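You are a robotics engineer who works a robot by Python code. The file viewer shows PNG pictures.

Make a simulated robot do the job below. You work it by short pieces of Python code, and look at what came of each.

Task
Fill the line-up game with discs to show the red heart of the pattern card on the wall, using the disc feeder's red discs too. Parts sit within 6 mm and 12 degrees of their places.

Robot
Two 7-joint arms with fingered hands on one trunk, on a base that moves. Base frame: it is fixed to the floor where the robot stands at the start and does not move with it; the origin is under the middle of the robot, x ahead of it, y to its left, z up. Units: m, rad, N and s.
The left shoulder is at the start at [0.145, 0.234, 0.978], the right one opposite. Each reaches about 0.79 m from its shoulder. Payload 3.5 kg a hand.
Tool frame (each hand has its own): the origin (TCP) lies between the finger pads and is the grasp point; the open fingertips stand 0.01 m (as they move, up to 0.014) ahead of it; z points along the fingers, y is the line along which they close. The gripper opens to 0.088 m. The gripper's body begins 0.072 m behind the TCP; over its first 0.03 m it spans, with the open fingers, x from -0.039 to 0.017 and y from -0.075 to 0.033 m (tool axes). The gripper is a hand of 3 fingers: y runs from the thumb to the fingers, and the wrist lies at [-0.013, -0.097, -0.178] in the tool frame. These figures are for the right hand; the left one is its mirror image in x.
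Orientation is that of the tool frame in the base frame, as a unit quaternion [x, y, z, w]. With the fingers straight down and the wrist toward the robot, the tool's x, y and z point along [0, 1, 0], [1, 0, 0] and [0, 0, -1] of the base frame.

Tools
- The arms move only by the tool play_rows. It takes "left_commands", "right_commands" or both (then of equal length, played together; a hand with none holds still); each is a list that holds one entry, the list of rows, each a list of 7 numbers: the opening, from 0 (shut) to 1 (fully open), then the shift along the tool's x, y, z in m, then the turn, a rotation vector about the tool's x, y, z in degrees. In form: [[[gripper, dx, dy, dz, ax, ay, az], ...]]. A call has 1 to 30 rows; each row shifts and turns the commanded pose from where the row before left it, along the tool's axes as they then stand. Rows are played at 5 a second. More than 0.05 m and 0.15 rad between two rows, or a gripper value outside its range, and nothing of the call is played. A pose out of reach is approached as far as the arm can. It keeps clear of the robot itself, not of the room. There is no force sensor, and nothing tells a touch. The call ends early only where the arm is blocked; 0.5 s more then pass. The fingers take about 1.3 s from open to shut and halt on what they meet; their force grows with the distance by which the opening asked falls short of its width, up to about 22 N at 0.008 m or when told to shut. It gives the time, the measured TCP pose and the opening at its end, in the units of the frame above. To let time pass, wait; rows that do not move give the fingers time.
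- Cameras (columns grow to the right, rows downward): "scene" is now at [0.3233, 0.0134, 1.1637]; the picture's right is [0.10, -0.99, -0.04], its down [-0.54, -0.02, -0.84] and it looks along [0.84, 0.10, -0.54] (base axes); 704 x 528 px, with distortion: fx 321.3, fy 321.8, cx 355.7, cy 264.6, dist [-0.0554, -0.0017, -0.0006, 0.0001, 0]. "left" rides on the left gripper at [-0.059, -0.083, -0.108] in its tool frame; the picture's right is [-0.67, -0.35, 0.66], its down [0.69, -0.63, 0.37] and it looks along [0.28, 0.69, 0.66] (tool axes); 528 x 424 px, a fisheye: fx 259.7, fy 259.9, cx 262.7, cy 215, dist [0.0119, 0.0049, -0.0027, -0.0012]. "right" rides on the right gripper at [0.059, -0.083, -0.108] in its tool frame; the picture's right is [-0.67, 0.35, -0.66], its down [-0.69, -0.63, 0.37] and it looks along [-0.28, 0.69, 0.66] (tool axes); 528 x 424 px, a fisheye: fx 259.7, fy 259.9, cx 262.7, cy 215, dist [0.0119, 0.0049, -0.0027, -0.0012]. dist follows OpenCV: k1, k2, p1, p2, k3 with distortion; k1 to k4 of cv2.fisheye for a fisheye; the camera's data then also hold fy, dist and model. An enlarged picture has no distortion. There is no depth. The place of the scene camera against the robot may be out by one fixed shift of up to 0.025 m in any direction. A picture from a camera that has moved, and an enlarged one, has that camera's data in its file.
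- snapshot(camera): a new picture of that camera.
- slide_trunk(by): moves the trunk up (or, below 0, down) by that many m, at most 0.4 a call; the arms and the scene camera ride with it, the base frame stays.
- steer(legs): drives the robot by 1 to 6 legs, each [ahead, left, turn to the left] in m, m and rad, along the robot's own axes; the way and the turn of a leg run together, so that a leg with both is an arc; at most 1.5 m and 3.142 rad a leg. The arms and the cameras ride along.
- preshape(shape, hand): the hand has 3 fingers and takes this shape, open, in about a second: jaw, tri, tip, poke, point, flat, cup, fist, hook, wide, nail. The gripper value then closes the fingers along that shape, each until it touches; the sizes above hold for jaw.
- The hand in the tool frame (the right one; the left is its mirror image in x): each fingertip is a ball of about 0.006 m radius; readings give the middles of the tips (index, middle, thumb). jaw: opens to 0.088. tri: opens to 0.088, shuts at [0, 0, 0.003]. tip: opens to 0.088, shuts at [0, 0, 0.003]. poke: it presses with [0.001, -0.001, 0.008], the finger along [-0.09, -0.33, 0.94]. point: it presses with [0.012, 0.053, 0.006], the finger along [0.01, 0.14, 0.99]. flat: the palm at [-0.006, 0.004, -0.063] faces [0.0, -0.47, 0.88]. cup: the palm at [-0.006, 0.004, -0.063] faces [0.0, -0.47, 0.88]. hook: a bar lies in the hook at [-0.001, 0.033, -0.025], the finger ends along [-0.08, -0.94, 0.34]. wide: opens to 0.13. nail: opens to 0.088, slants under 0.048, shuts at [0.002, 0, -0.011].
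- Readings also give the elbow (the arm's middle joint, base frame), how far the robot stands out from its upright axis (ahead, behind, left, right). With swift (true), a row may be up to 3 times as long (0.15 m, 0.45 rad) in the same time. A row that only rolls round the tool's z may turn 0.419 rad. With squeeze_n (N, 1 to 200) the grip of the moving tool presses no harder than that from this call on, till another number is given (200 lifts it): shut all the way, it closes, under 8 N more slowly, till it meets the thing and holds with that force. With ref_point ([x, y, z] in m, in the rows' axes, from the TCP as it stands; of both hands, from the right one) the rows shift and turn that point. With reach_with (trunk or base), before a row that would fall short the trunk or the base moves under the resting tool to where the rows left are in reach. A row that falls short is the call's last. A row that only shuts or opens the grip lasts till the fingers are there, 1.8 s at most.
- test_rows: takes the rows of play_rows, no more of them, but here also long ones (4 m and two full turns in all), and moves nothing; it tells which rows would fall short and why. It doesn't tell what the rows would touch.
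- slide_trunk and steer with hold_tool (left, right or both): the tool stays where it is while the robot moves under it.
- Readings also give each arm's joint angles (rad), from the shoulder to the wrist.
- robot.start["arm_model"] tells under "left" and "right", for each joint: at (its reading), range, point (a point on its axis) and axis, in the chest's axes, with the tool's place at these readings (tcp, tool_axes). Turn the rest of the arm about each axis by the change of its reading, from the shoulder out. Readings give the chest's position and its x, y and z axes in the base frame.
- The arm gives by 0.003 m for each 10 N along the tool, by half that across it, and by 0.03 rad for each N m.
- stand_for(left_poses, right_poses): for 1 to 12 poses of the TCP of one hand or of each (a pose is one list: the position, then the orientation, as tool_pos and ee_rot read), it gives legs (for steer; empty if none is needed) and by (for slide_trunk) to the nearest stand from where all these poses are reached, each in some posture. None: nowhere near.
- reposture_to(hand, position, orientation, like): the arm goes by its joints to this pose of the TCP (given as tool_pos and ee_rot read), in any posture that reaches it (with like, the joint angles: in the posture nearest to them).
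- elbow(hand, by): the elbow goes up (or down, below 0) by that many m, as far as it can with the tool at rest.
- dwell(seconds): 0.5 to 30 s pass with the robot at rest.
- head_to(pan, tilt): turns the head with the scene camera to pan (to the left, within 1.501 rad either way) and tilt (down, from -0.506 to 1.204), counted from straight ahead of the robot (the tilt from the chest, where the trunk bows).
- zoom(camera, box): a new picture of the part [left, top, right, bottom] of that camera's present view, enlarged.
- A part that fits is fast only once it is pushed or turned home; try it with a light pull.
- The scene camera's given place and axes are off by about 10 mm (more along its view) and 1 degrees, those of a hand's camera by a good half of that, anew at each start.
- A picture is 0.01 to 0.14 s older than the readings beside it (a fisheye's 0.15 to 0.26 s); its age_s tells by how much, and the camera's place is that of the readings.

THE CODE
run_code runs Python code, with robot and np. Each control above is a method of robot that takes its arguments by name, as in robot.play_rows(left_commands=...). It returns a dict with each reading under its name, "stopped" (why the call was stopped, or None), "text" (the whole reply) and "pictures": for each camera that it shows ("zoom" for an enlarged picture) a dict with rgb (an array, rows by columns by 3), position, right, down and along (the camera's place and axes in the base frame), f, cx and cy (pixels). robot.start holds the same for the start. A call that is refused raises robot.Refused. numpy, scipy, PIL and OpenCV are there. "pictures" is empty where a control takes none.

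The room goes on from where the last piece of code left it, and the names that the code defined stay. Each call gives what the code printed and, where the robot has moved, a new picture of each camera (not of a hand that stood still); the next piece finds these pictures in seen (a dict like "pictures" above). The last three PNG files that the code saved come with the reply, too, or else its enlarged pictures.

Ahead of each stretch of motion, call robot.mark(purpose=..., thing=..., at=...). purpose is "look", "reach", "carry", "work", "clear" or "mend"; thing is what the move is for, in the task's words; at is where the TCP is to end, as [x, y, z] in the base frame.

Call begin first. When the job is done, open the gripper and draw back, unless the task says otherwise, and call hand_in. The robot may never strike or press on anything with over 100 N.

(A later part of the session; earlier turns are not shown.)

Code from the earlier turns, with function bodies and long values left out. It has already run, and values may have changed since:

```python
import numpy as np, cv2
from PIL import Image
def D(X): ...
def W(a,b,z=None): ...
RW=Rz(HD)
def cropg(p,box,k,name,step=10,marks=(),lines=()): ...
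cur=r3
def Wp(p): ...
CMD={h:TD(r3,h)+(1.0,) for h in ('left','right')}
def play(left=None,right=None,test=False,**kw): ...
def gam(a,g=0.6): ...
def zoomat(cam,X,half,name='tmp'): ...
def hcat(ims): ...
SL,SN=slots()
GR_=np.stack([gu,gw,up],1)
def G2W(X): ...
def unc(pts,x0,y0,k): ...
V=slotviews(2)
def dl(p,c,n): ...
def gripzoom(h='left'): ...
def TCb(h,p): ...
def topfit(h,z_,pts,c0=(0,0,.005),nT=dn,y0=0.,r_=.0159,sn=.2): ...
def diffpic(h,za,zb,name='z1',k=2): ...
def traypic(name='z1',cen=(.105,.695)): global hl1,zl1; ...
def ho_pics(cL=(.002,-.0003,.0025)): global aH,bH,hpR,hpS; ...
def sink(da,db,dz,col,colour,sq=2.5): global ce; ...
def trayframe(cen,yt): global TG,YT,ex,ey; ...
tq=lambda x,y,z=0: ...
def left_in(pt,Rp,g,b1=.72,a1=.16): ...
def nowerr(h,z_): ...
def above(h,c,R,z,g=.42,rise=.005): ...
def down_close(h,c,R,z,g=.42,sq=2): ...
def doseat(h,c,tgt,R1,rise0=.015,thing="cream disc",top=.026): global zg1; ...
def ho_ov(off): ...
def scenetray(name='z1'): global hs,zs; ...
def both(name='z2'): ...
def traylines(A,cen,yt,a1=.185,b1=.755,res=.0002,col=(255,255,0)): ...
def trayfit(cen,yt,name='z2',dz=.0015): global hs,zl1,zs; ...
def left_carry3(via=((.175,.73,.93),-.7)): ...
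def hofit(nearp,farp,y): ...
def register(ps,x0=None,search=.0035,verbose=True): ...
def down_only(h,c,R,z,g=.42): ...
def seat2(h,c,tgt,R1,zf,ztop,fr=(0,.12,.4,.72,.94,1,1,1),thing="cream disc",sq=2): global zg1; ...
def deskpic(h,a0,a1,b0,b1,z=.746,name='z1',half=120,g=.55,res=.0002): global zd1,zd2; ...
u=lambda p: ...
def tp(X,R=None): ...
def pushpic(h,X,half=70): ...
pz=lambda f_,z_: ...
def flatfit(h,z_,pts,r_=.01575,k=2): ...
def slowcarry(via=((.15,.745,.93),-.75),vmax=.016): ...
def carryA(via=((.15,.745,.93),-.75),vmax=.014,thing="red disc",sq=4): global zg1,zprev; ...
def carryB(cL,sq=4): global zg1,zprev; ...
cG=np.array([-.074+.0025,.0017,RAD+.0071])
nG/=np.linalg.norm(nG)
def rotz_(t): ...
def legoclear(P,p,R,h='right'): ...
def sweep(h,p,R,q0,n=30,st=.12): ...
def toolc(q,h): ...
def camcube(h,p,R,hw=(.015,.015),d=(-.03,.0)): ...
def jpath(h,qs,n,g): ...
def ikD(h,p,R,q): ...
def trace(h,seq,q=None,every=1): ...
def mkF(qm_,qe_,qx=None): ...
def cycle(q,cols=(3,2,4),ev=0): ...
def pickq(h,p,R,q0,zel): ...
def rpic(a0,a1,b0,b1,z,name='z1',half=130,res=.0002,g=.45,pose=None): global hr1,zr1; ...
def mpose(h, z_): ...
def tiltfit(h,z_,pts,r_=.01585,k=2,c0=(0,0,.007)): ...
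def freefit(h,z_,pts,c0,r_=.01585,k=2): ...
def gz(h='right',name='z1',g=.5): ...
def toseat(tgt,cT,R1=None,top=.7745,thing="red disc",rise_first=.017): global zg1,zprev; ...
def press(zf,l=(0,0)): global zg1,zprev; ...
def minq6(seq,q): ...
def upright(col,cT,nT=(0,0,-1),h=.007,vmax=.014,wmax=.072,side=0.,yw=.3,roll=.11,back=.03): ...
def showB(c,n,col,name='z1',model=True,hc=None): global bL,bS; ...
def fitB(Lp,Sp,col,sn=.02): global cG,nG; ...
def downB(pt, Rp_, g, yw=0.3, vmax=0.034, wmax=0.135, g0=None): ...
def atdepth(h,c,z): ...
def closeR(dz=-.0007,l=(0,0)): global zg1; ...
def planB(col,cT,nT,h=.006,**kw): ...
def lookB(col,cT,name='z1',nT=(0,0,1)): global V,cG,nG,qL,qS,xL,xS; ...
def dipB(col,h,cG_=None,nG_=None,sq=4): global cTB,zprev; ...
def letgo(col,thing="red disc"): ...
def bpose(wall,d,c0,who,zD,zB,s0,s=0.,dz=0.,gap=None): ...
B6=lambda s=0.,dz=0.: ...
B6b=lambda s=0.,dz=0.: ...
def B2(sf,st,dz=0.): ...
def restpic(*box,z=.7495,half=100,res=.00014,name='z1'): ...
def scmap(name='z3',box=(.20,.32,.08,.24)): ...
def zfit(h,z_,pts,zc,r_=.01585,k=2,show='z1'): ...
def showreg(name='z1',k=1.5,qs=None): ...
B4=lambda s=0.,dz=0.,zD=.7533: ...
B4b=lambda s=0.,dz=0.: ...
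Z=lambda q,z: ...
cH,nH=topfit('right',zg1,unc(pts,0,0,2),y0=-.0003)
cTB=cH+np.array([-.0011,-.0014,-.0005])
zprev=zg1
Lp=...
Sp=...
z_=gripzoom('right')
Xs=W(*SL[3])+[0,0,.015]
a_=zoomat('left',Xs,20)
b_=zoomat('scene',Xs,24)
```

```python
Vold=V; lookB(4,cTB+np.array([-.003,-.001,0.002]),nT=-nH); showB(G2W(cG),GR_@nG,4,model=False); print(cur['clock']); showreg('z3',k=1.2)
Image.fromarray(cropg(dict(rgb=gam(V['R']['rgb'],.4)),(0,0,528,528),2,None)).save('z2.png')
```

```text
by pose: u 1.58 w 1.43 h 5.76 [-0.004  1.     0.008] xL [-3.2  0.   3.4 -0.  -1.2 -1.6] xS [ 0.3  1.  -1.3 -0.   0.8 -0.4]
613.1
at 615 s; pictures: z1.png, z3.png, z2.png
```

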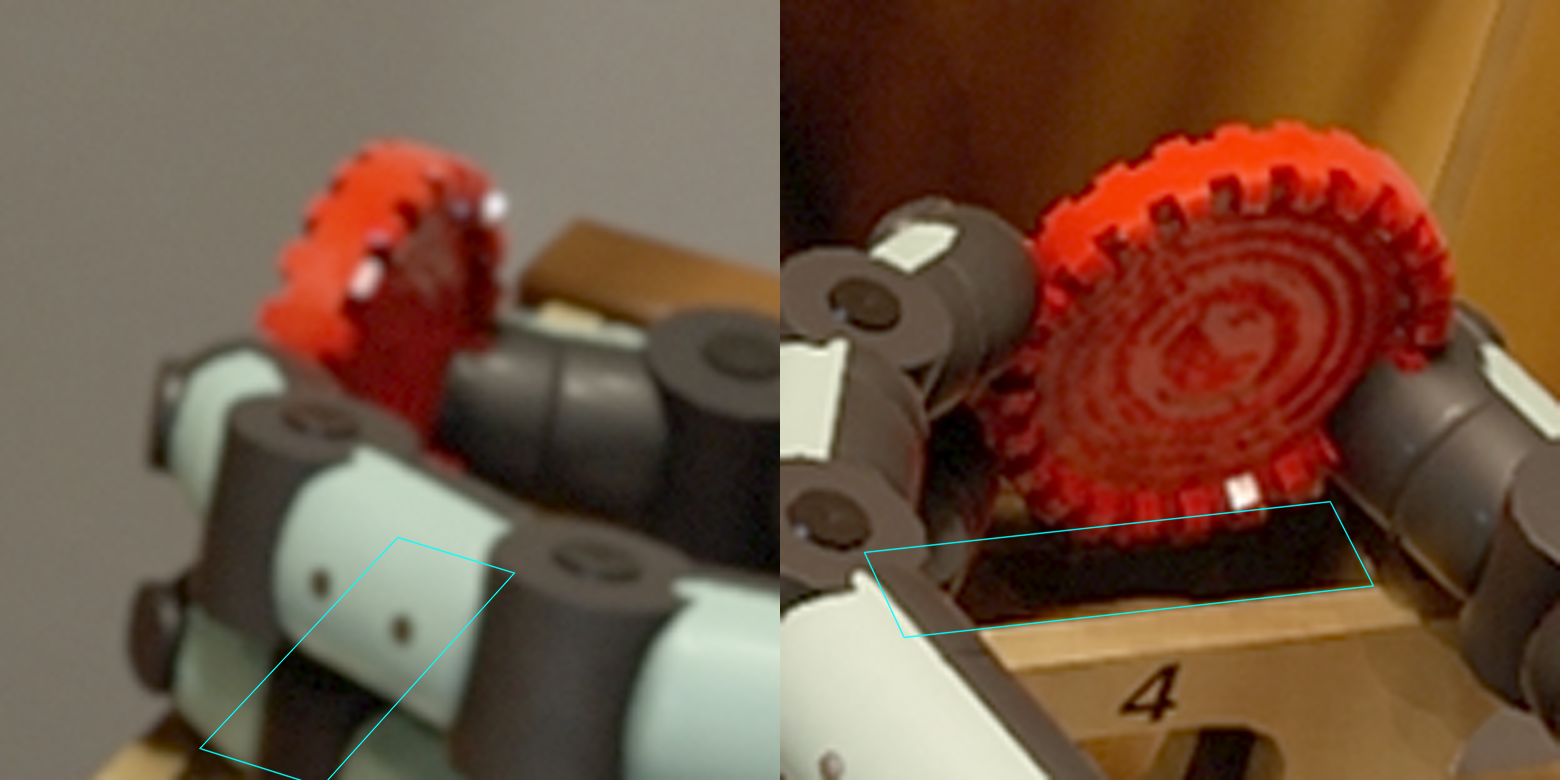

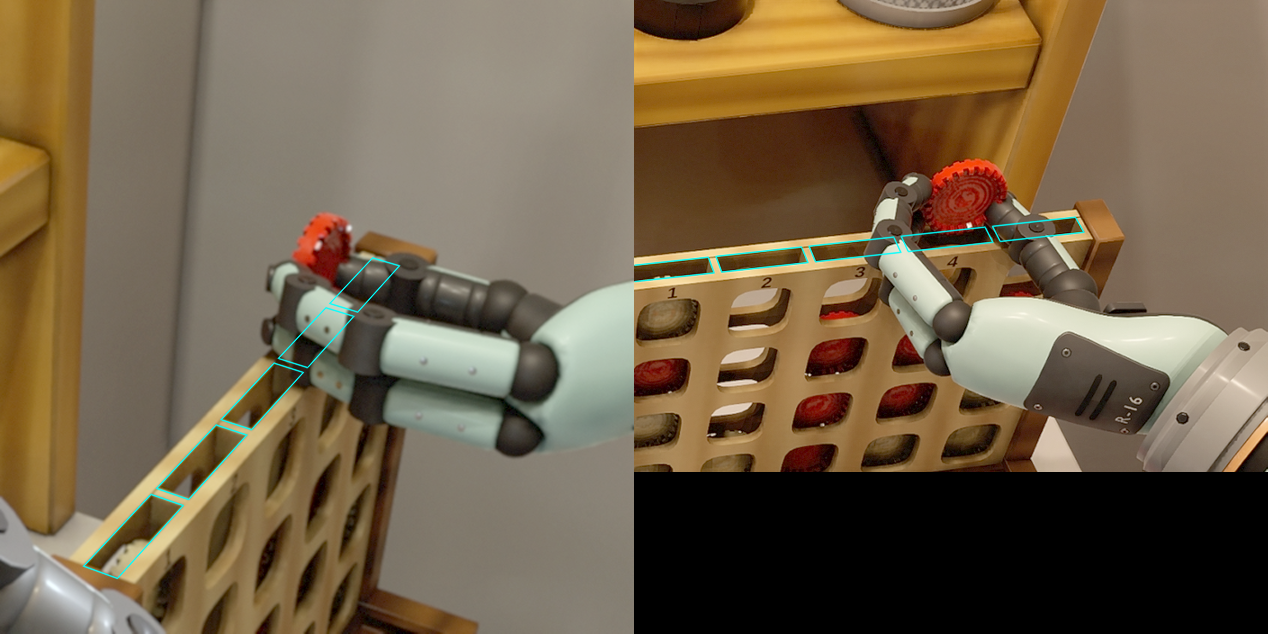

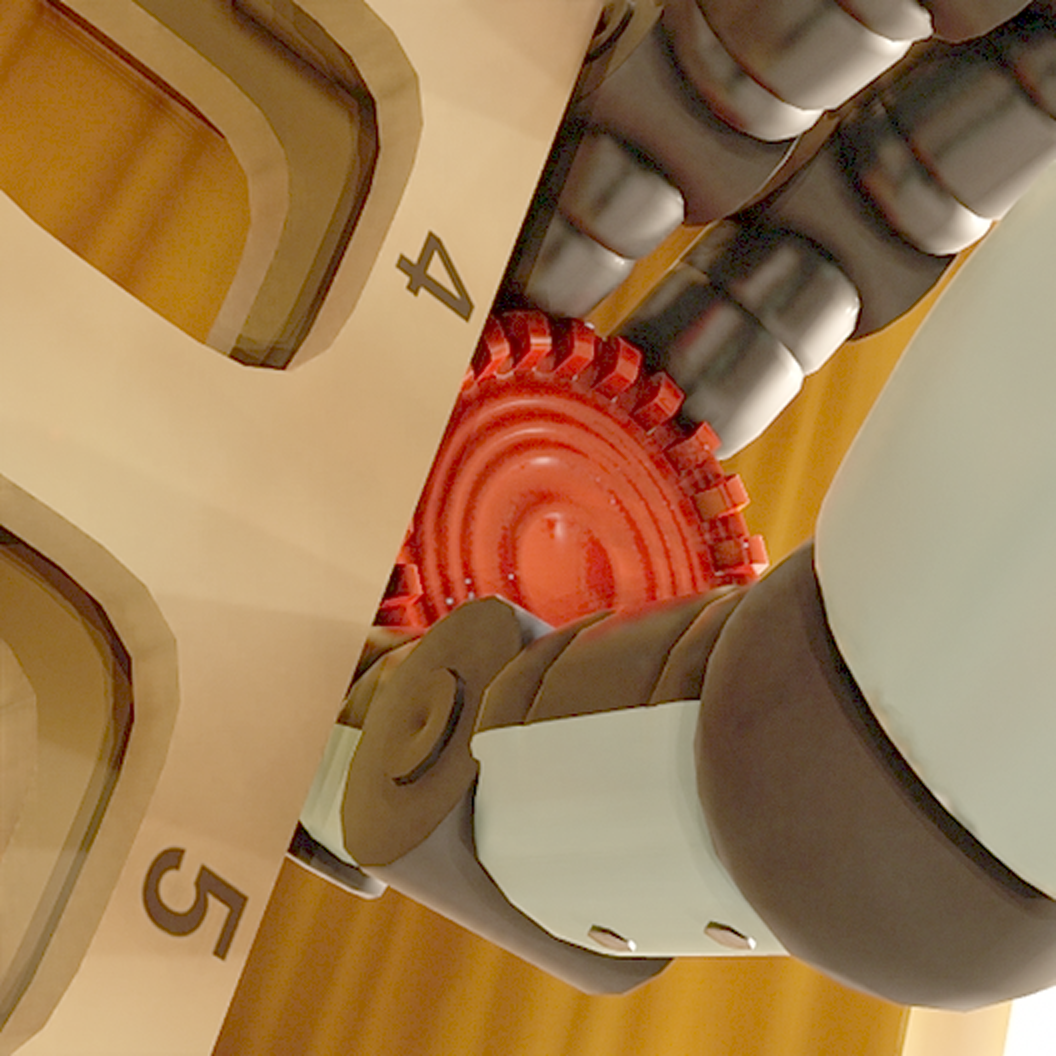

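```python
Lp=[(258,320),(280,255),(308,205),(335,168),(365,145),(395,140),(440,150),(478,165),(500,190),(508,235),(503,285),(497,330),(466,462)]
Sp=[(1032,235),(1060,205),(1105,170),(1160,143),(1220,127),(1280,122),(1335,130),(1380,150),(1410,185),(1440,240),(1454,285),(1450,335),(1335,465),(1300,495),(1260,520),(1205,537),(1150,545),(1095,540),(1050,522),(1015,490),(992,445),(985,400)]
fitB(Lp,Sp,4,sn=.1)
pm,Rm=mpose('right',V['R']); print('in hand',np.round(Rm.T@(D(G2W(cG))-pm)*1e3,1),np.round(Rm.T@RW.T@GR_@nG,3))
ptsR=[(492,320),(540,312),(585,322),(633,345),(678,383),(716,430),(744,485),(765,548),(398,560),(385,600)]
q=TCb('right',V['R']); 
for y0 in (-.003,-.005):
    cH2,nH2=topfit('right',V['R'],unc(ptsR,0,0,2),y0=y0,c0=(-.004,y0,.005),sn=.05)
Image.fromarray(cropg(dict(rgb=gam(V['R']['rgb'],.4)),(0,0,528,528),2,None,lines=dl(q,cH2,nH2))).save('z2.png')
```

```text
LS: u 3.19 w 3.21 n [ 0.022  1.    -0.017] foot w 2.93 h 1.68 pad [ 0.02 -0.79] rms 0.62
in hand [-4.5 -3.   4.4] [ 0.01  -0.005  1.   ]
disc in tool [-5.2  -2.99  2.51] [-0.036  0.007 -0.999] r 15.89 rms 2.12
disc in tool [-4.09 -4.99  0.3 ] [-0.052  0.014 -0.999] r 15.87 rms 2.11
at 615 s; pictures: z1.png, z2.png
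```

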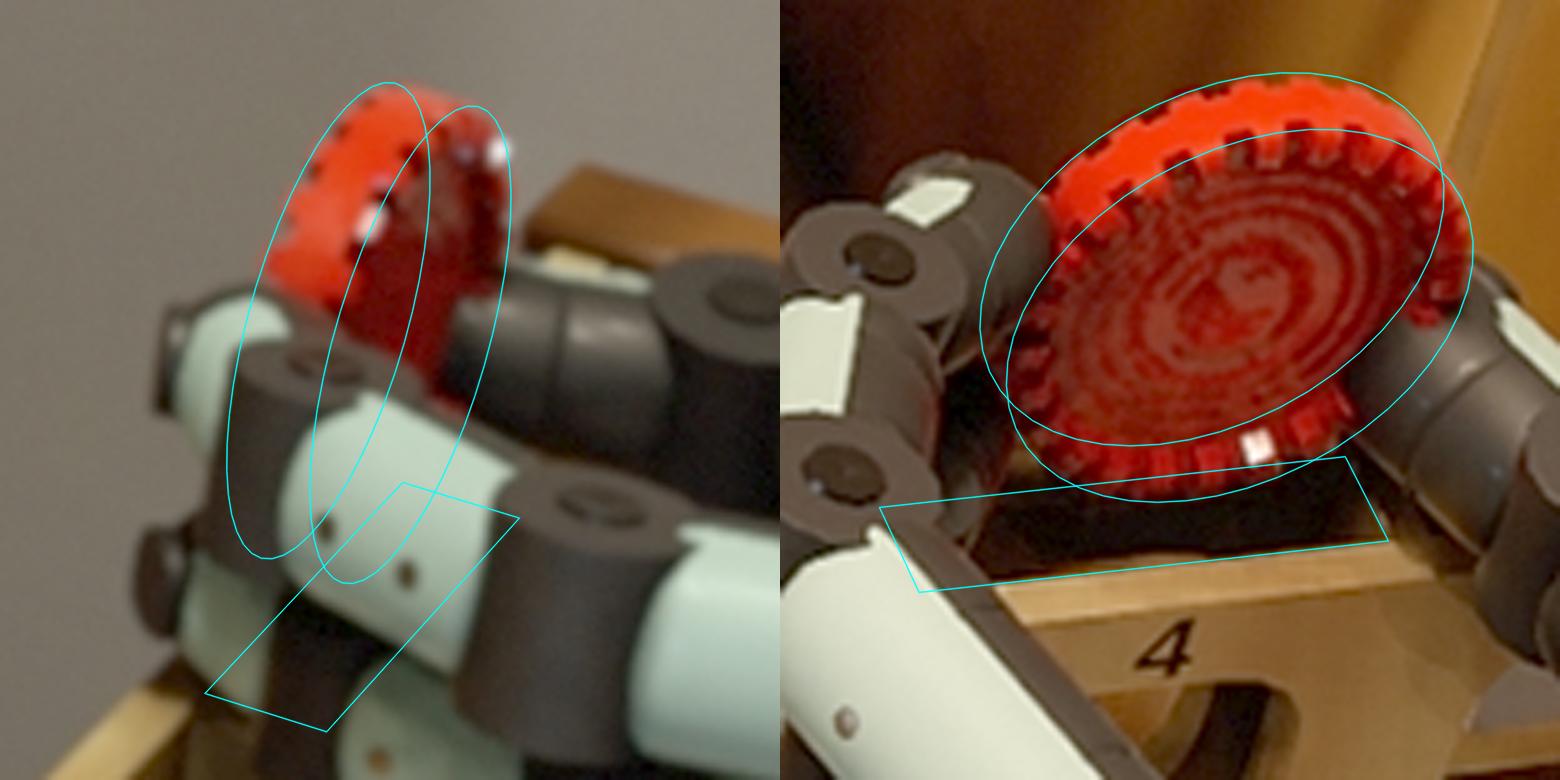

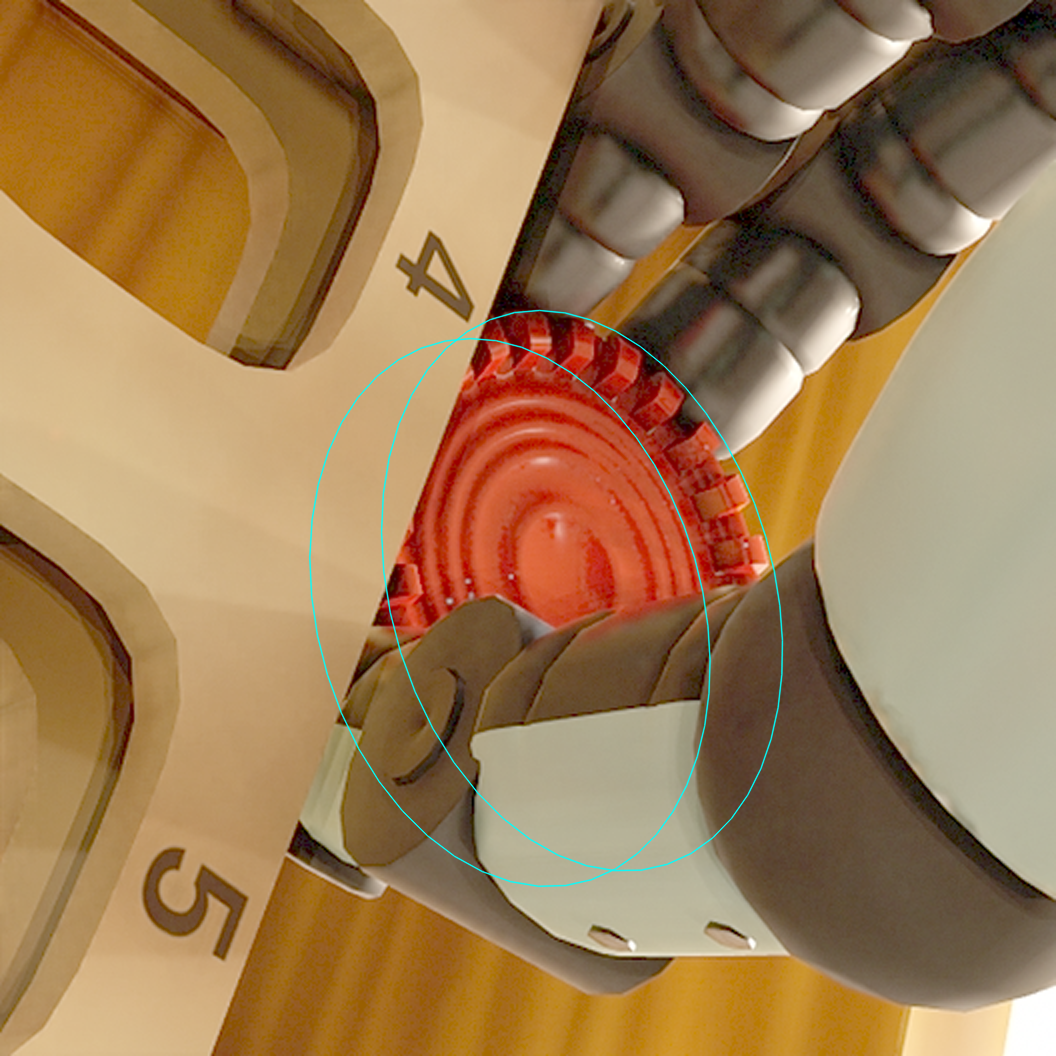

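```python
p,R,_=CMD['right']; l=np.array([-.0034,.0024,-.0004]); zprev=V['R']
cTB=np.array([-.0045,-.003,.0044])
play(right=[(p+l*.6,R,0),(p+l,R,0)],squeeze_n=2.5)
import time; time.sleep(2.4)
lookB(4,cTB,nT=-nH); showB(G2W(cG),GR_@nG,4,model=False); diffpic('right',zprev,V['R'],'z2',k=1.5)
```

```text
right t=616.3 [0.3883 0.1394 0.9352] err [-0.7 -1.1 -0.1] open 0.0223 tips [0.0063, 0.0157, 0.0033] [0.0002, -0.0193, 0.0036] q [ 0.4   0.62 -0.24  1.35 -0.88  0.58 -0.21]
by pose: u 1.81 w -2.03 h 0.24 [-0.004  1.     0.007] xL [-3.4 -0.4  3.7 -0.  -1.1 -2.3] xS [ 0.4  1.  -1.4 -0.   0.7 -0.3]
at 616 s; pictures: scene, right, z1.png, z2.png
```

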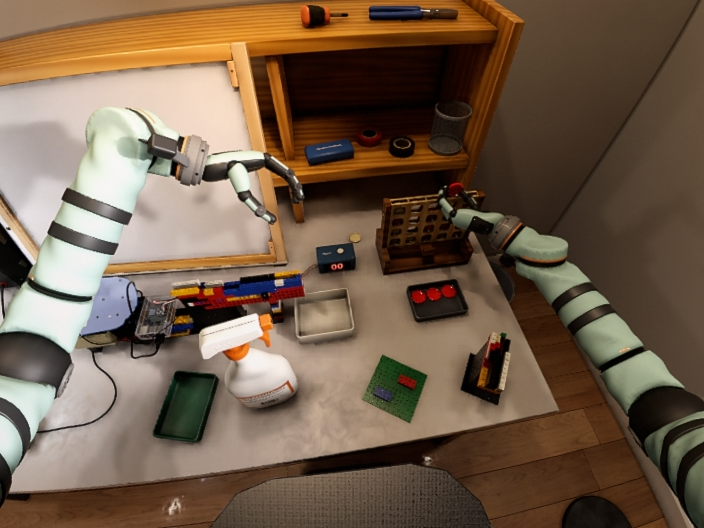

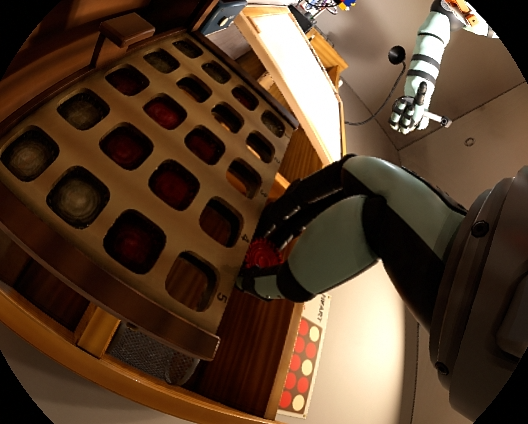

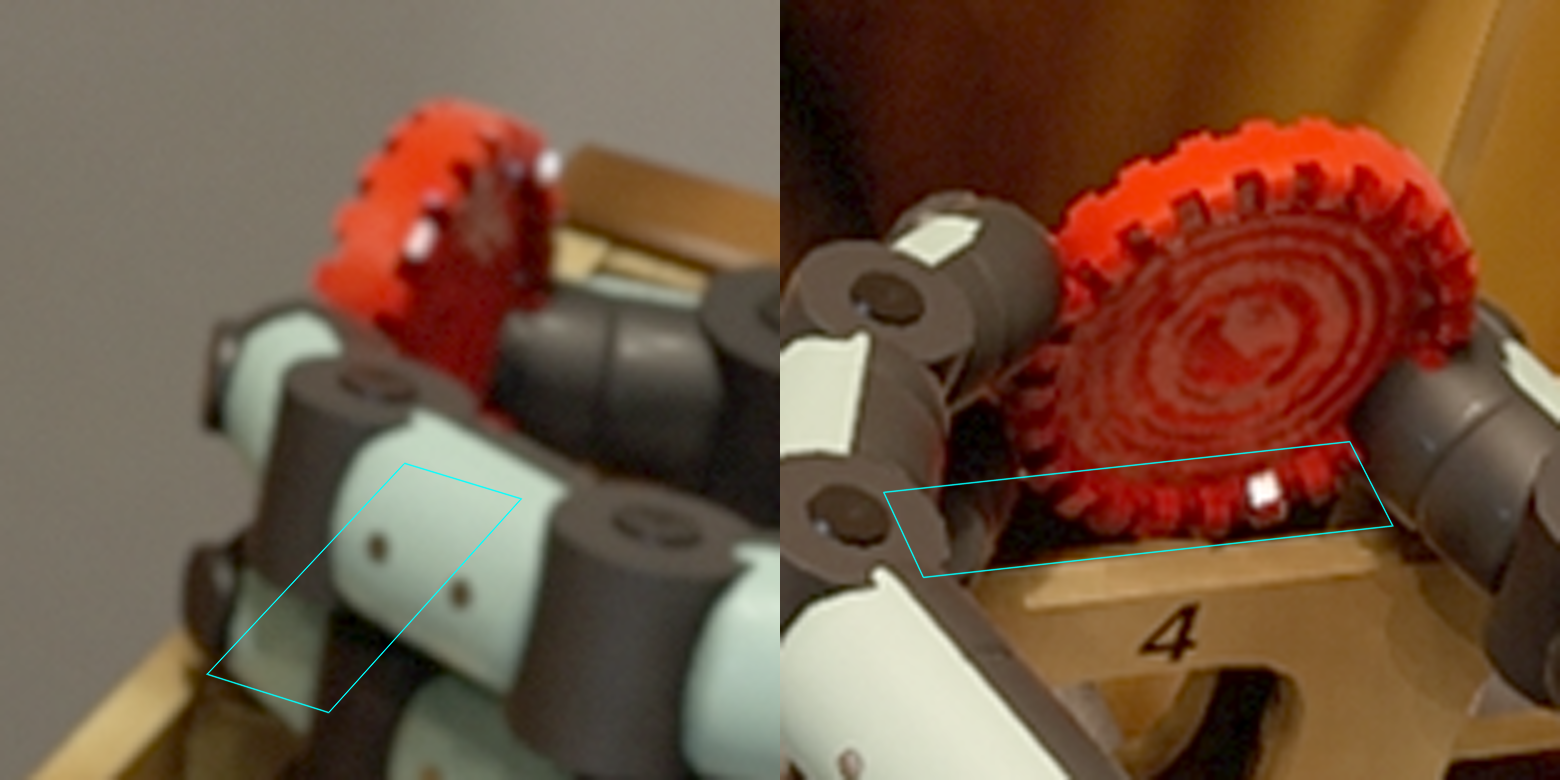

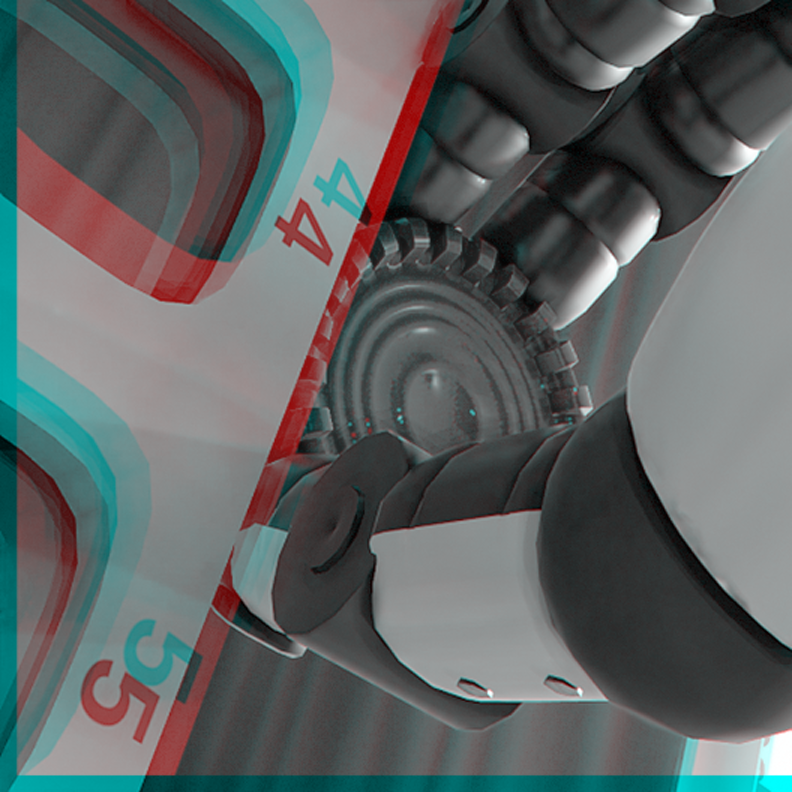

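```python
Lp=[(313,278),(334,213),(362,163),(390,126),(420,103),(450,98),(495,108),(532,124),(554,150),(562,195),(557,243),(551,288),(520,420)]
Sp=[(1055,232),(1083,202),(1128,167),(1183,139),(1243,123),(1303,118),(1358,126),(1403,146),(1433,181),(1463,236),(1477,281),(1473,331),(1360,458),(1323,491),(1283,516),(1228,533),(1173,541),(1118,536),(1073,518),(1038,486),(1015,441),(1008,396)]
fitB(Lp,Sp,4,sn=.05)
```

```text
LS: u 2.51 w -0.60 n [ 0.002  1.    -0.017] foot w -0.87 h 0.14 pad [ 1.24 -0.69] rms 0.69
at 616 s; pictures: z1.png
```

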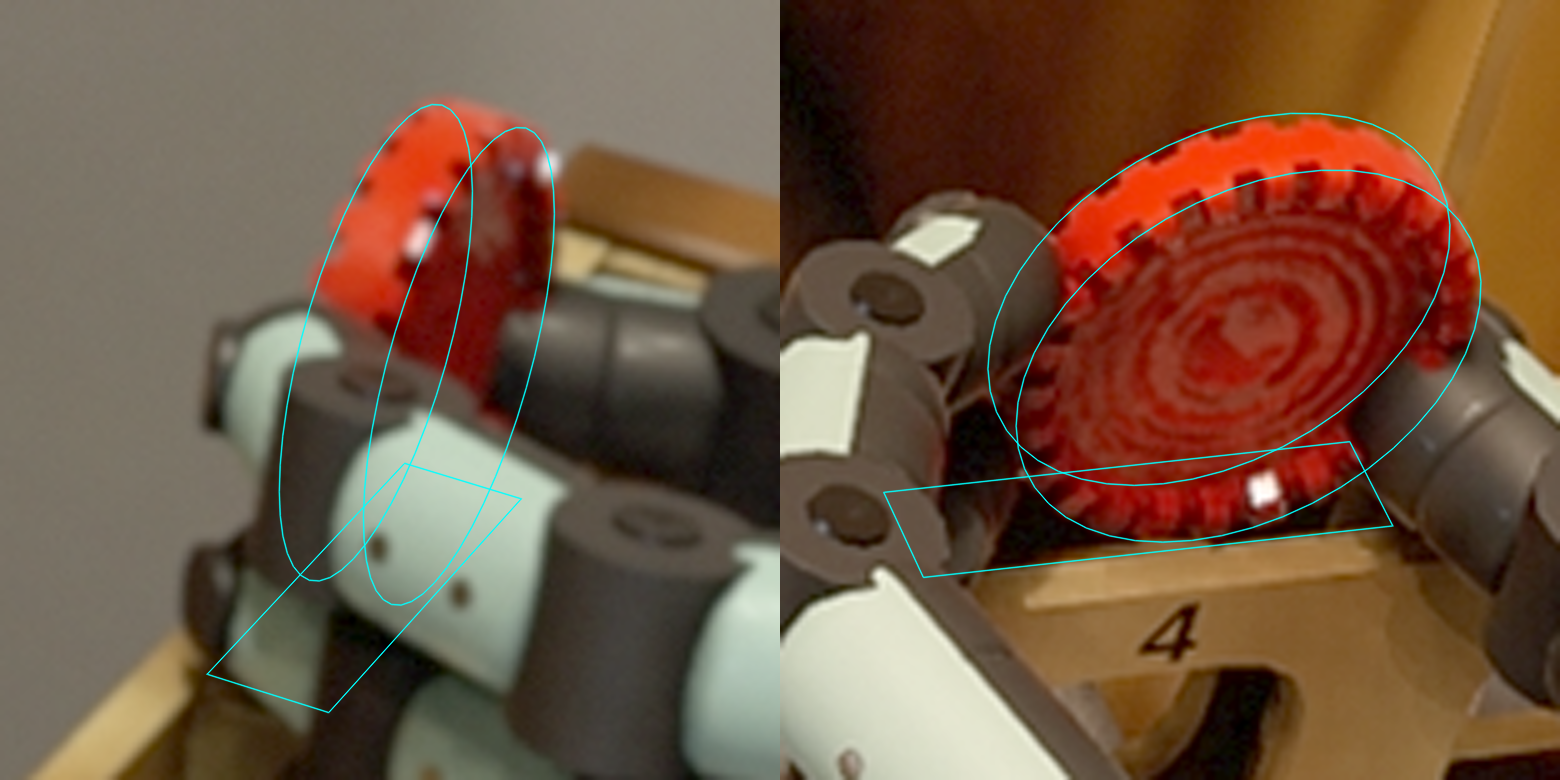

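```python
p,R,_=CMD['right']; l=np.array([.0002,.002,-.0024]); zprev=V['R']
play(right=[(p+l*np.array([1,.7,.4]),R,0),(p+l,R,0)],squeeze_n=2.5)
time.sleep(2.4)
lookB(4,cTB,nT=-nH); showB(G2W(cG),GR_@nG,4,model=False); diffpic('right',zprev,V['R'],'z2',k=1.5)
```

```text
right t=617.0 [0.3897 0.143  0.9329] err [0.5 0.6 0. ] open 0.0228 tips [0.0058, 0.0169, 0.003] [0.0002, -0.0177, 0.0022] q [ 0.4   0.61 -0.24  1.35 -0.88  0.58 -0.22]
by pose: u -1.01 w -1.99 h -1.81 [-0.004  1.     0.007] xL [-3.6 -0.3  3.7 -0.  -1.1 -2.1] xS [-0.4 -1.   0.5 -0.   0.2 -1.1]
at 621 s; pictures: scene, z1.png, z2.png
```

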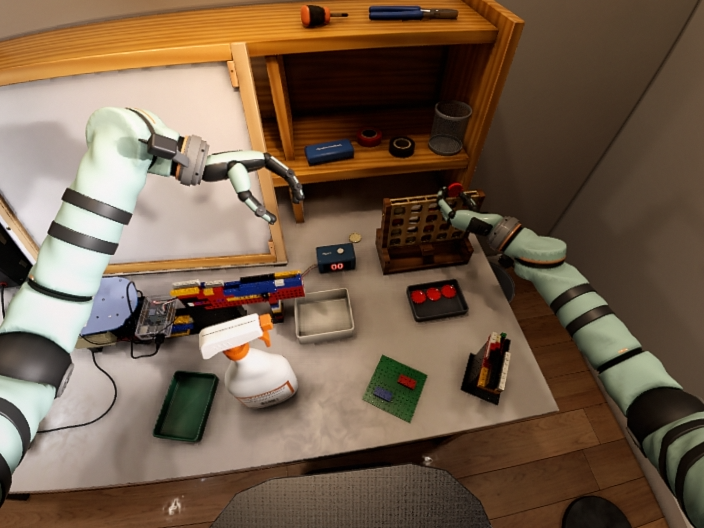

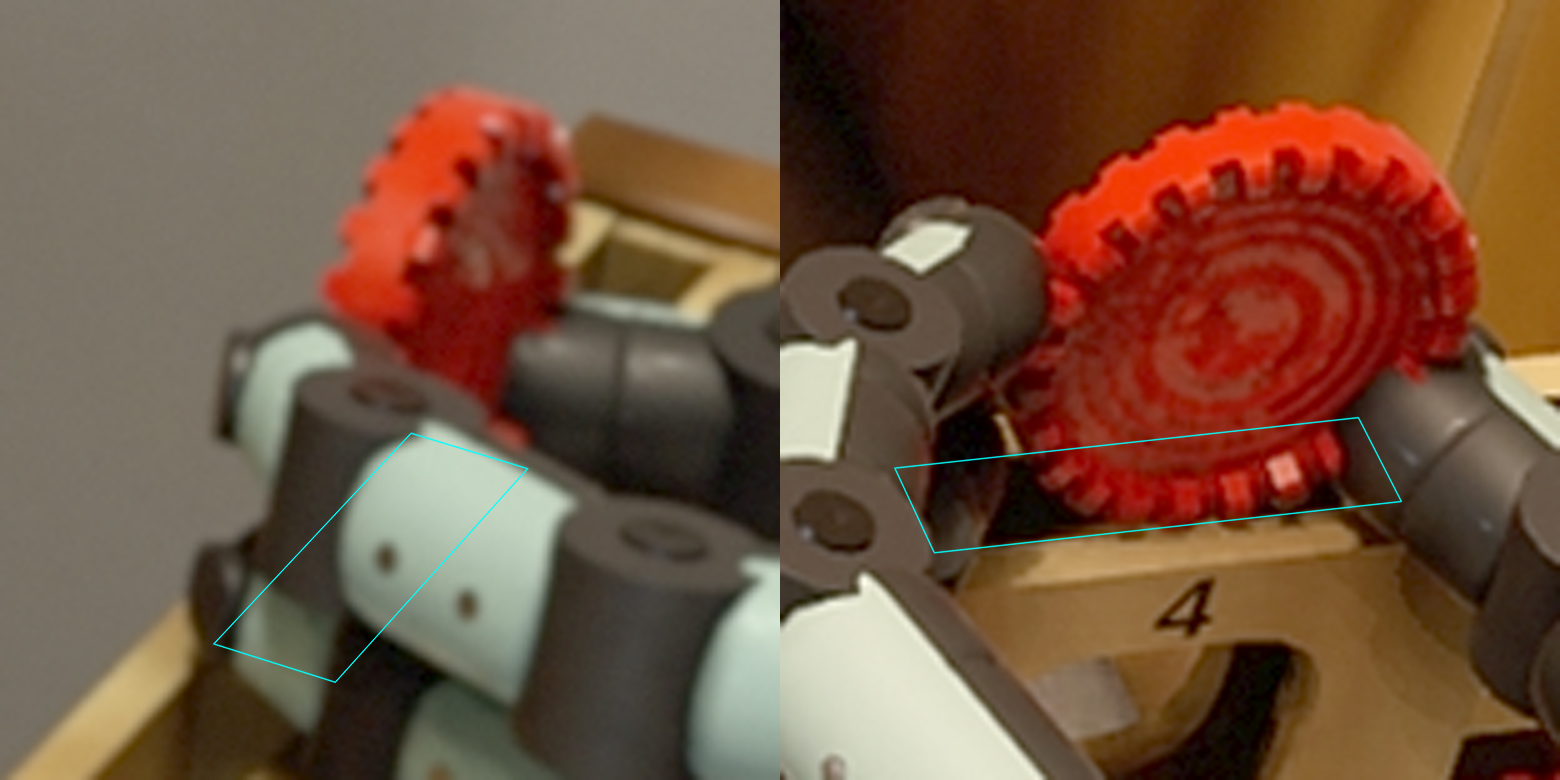

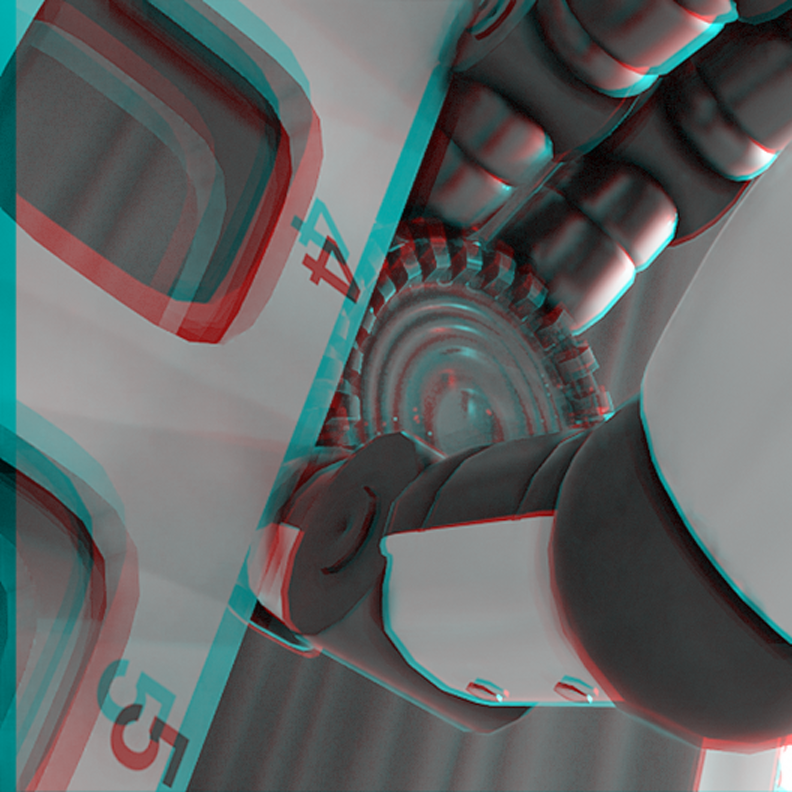

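```python
lookB(4,cTB,nT=-nH); showB(G2W(cG),GR_@nG,4,model=False); showreg('z3',k=1.2)
Xs=W(*SL[3])+[0,0,.004]; b_=zoomat('scene',Xs,14); Image.fromarray(cv2.resize(gam(b_['rgb'],.45),None,fx=1.6,fy=1.6)).save('z2.png')
```

```text
by pose: u -1.01 w -1.99 h -1.81 [-0.004  1.     0.007] xL [-3.4 -0.1  3.5 -0.  -1.1 -2. ] xS [-0.2 -0.7  0.2 -0.1  0.3 -1. ]
at 627 s; pictures: z1.png, z3.png, z2.png
```

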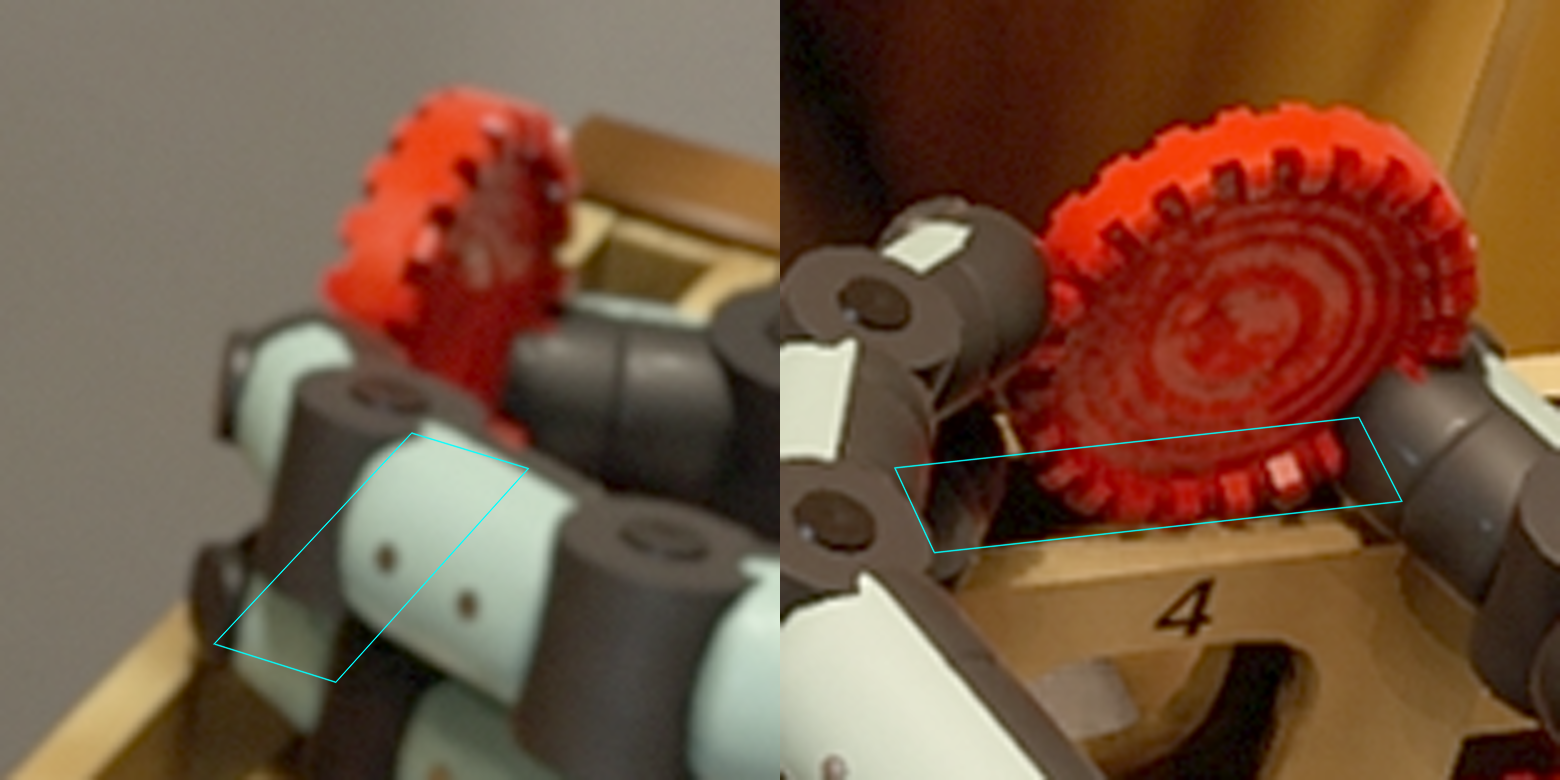

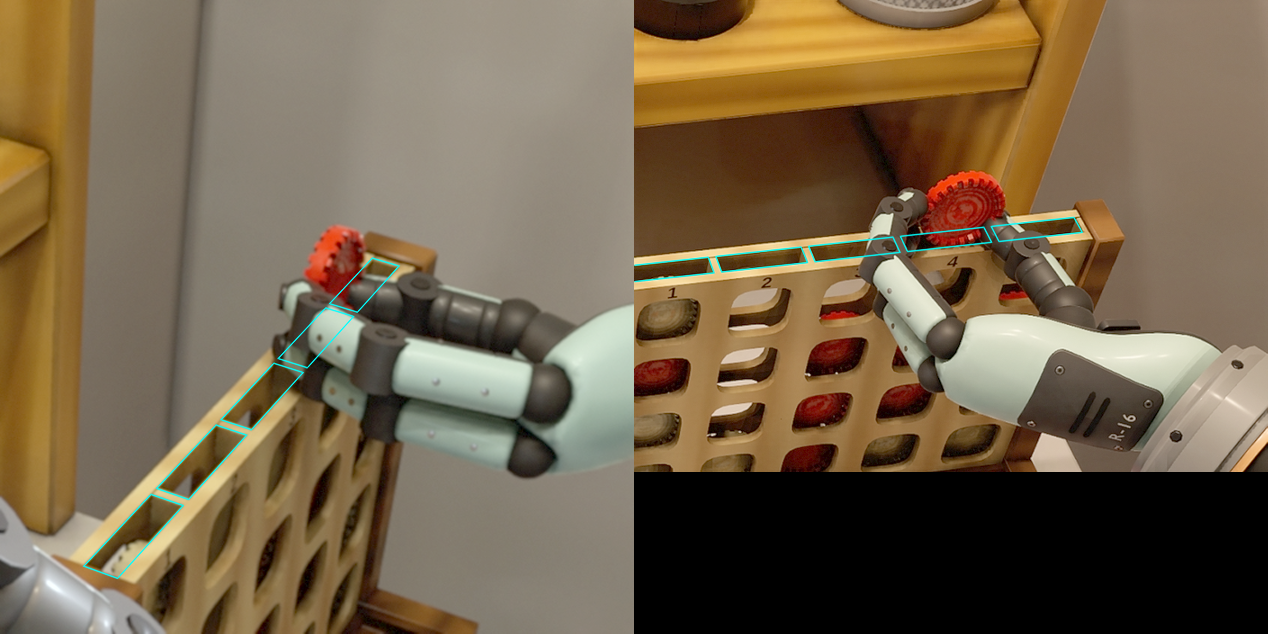

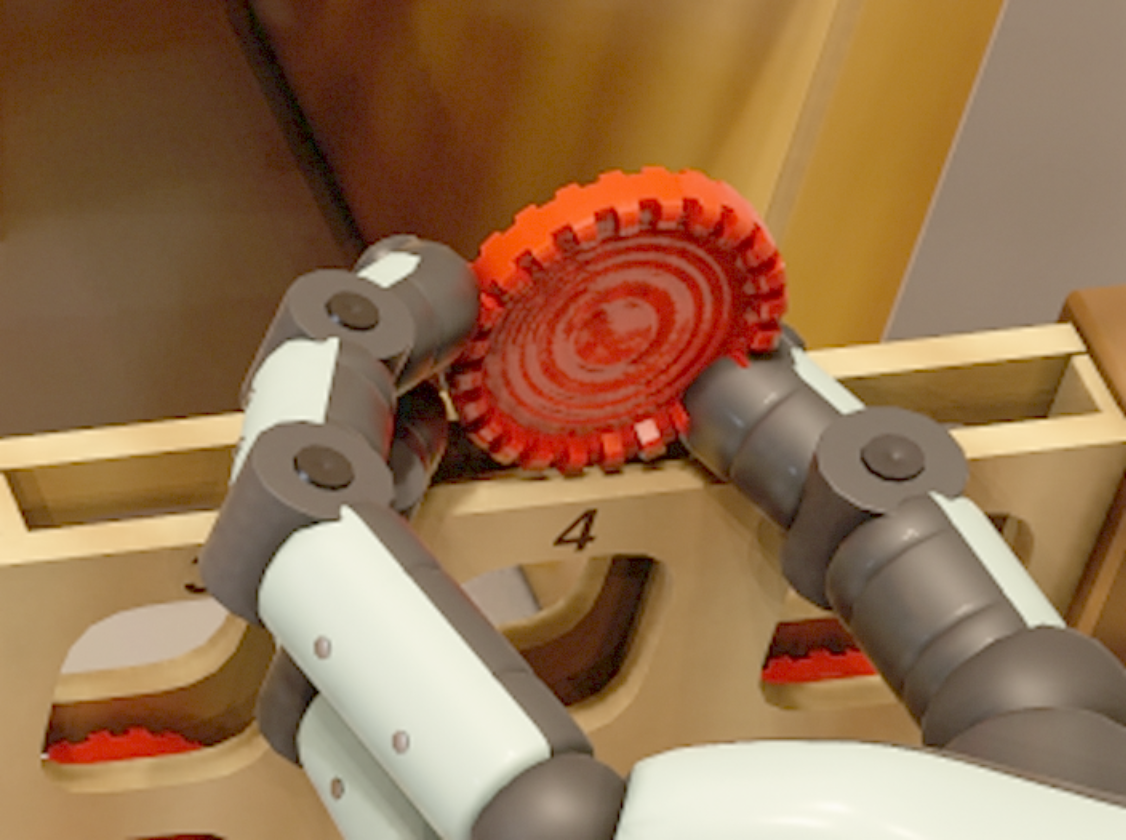

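```python
Lp=[(322,293),(342,222),(366,170),(395,125),(425,97),(460,88),(505,95),(545,112),(570,140),(578,185),(572,235),(568,295),(528,440)]
Sp=[(1045,222),(1062,198),(1110,162),(1165,128),(1222,110),(1285,101),(1345,106),(1395,127),(1428,158),(1460,210),(1477,255),(1475,305),(1462,352),(1342,465),(1305,495),(1250,515),(1195,522),(1140,521),(1090,512),(1050,488),(1025,445),(1012,390)]
fitB(Lp,Sp,4,sn=.05)
```

```text
LS: u 1.32 w -1.87 n [ 0.044  0.998 -0.035] foot w -2.44 h 0.53 pad [-0.67 -0.67] rms 0.63
at 627 s; pictures: z1.png
```

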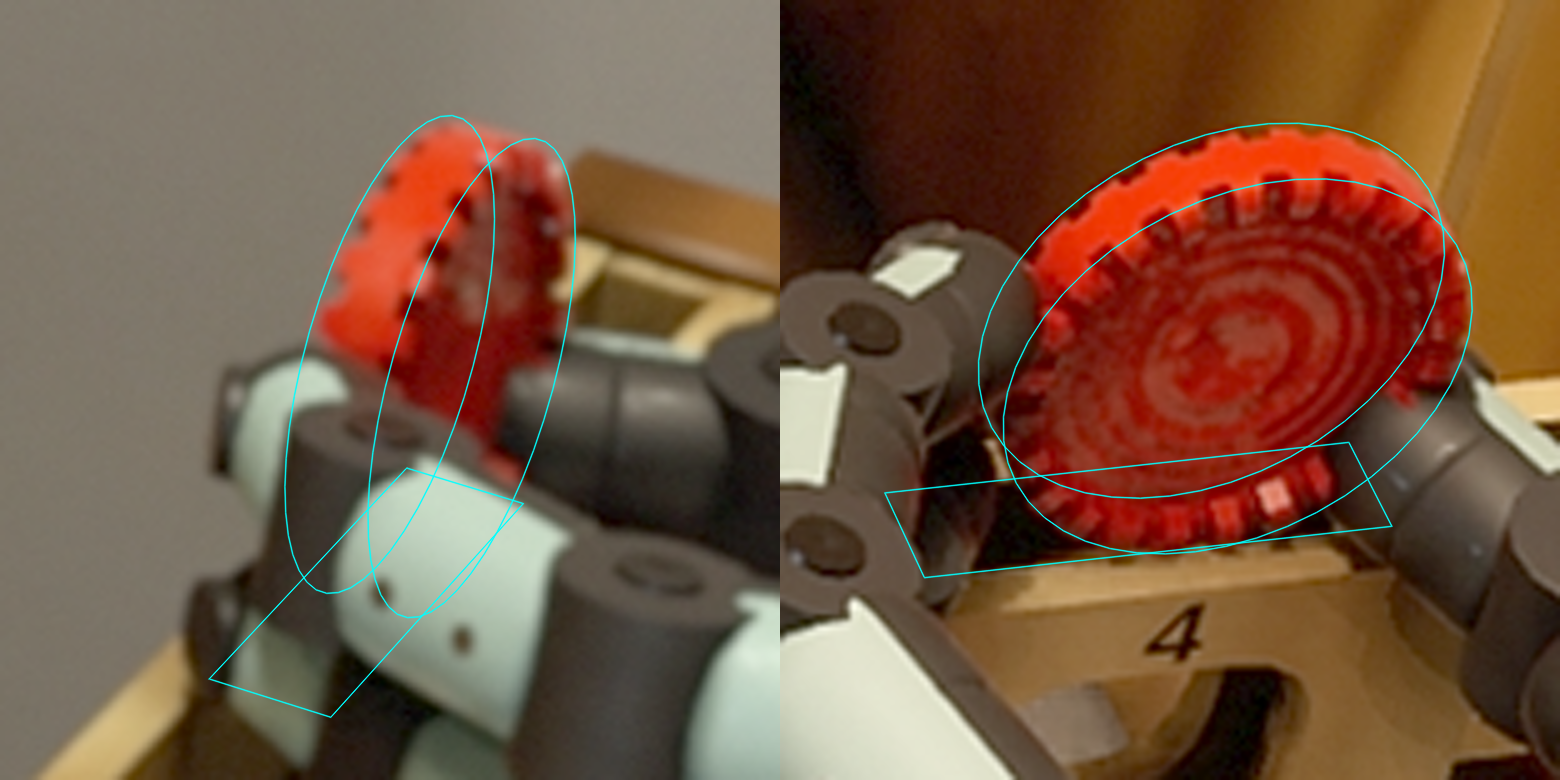

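```python
p,R,_=CMD['right']; zprev=V['R']
robot.mark(purpose="mend", thing="red disc, moved off the wall of column 4 over the slot", at=Wp(p+np.array([.0025,0,0])))
play(right=[(p+np.array([.0002,.0002,.0008]),R,0),(p+np.array([.0023,.0005,.0006]),R,0),(p+np.array([.0024,.0005,.0002]),R,0)],squeeze_n=2.5)
cTB=np.array([-.0068,-.0025,.0035])
lookB(4,cTB,nT=-nH); showB(G2W(cG),GR_@nG,4,model=False); diffpic('right',zprev,V['R'],'z2',k=1.5)
```

```text
right t=628.2 [0.3919 0.1436 0.9348] err [0.2 0.6 1.7] open 0.0228 tips [0.0058, 0.0169, 0.003] [0.0002, -0.0177, 0.0022] q [ 0.41  0.61 -0.24  1.34 -0.88  0.58 -0.22]
by pose: u -1.99 w 0.85 h 2.53 [-0.004  1.     0.007] xL [-4.1 -0.6  4.  -0.  -0.9 -3.3] xS [ 0.6  1.2 -1.5 -0.   0.8 -0.4]
at 628 s; pictures: scene, z1.png, z2.png
```

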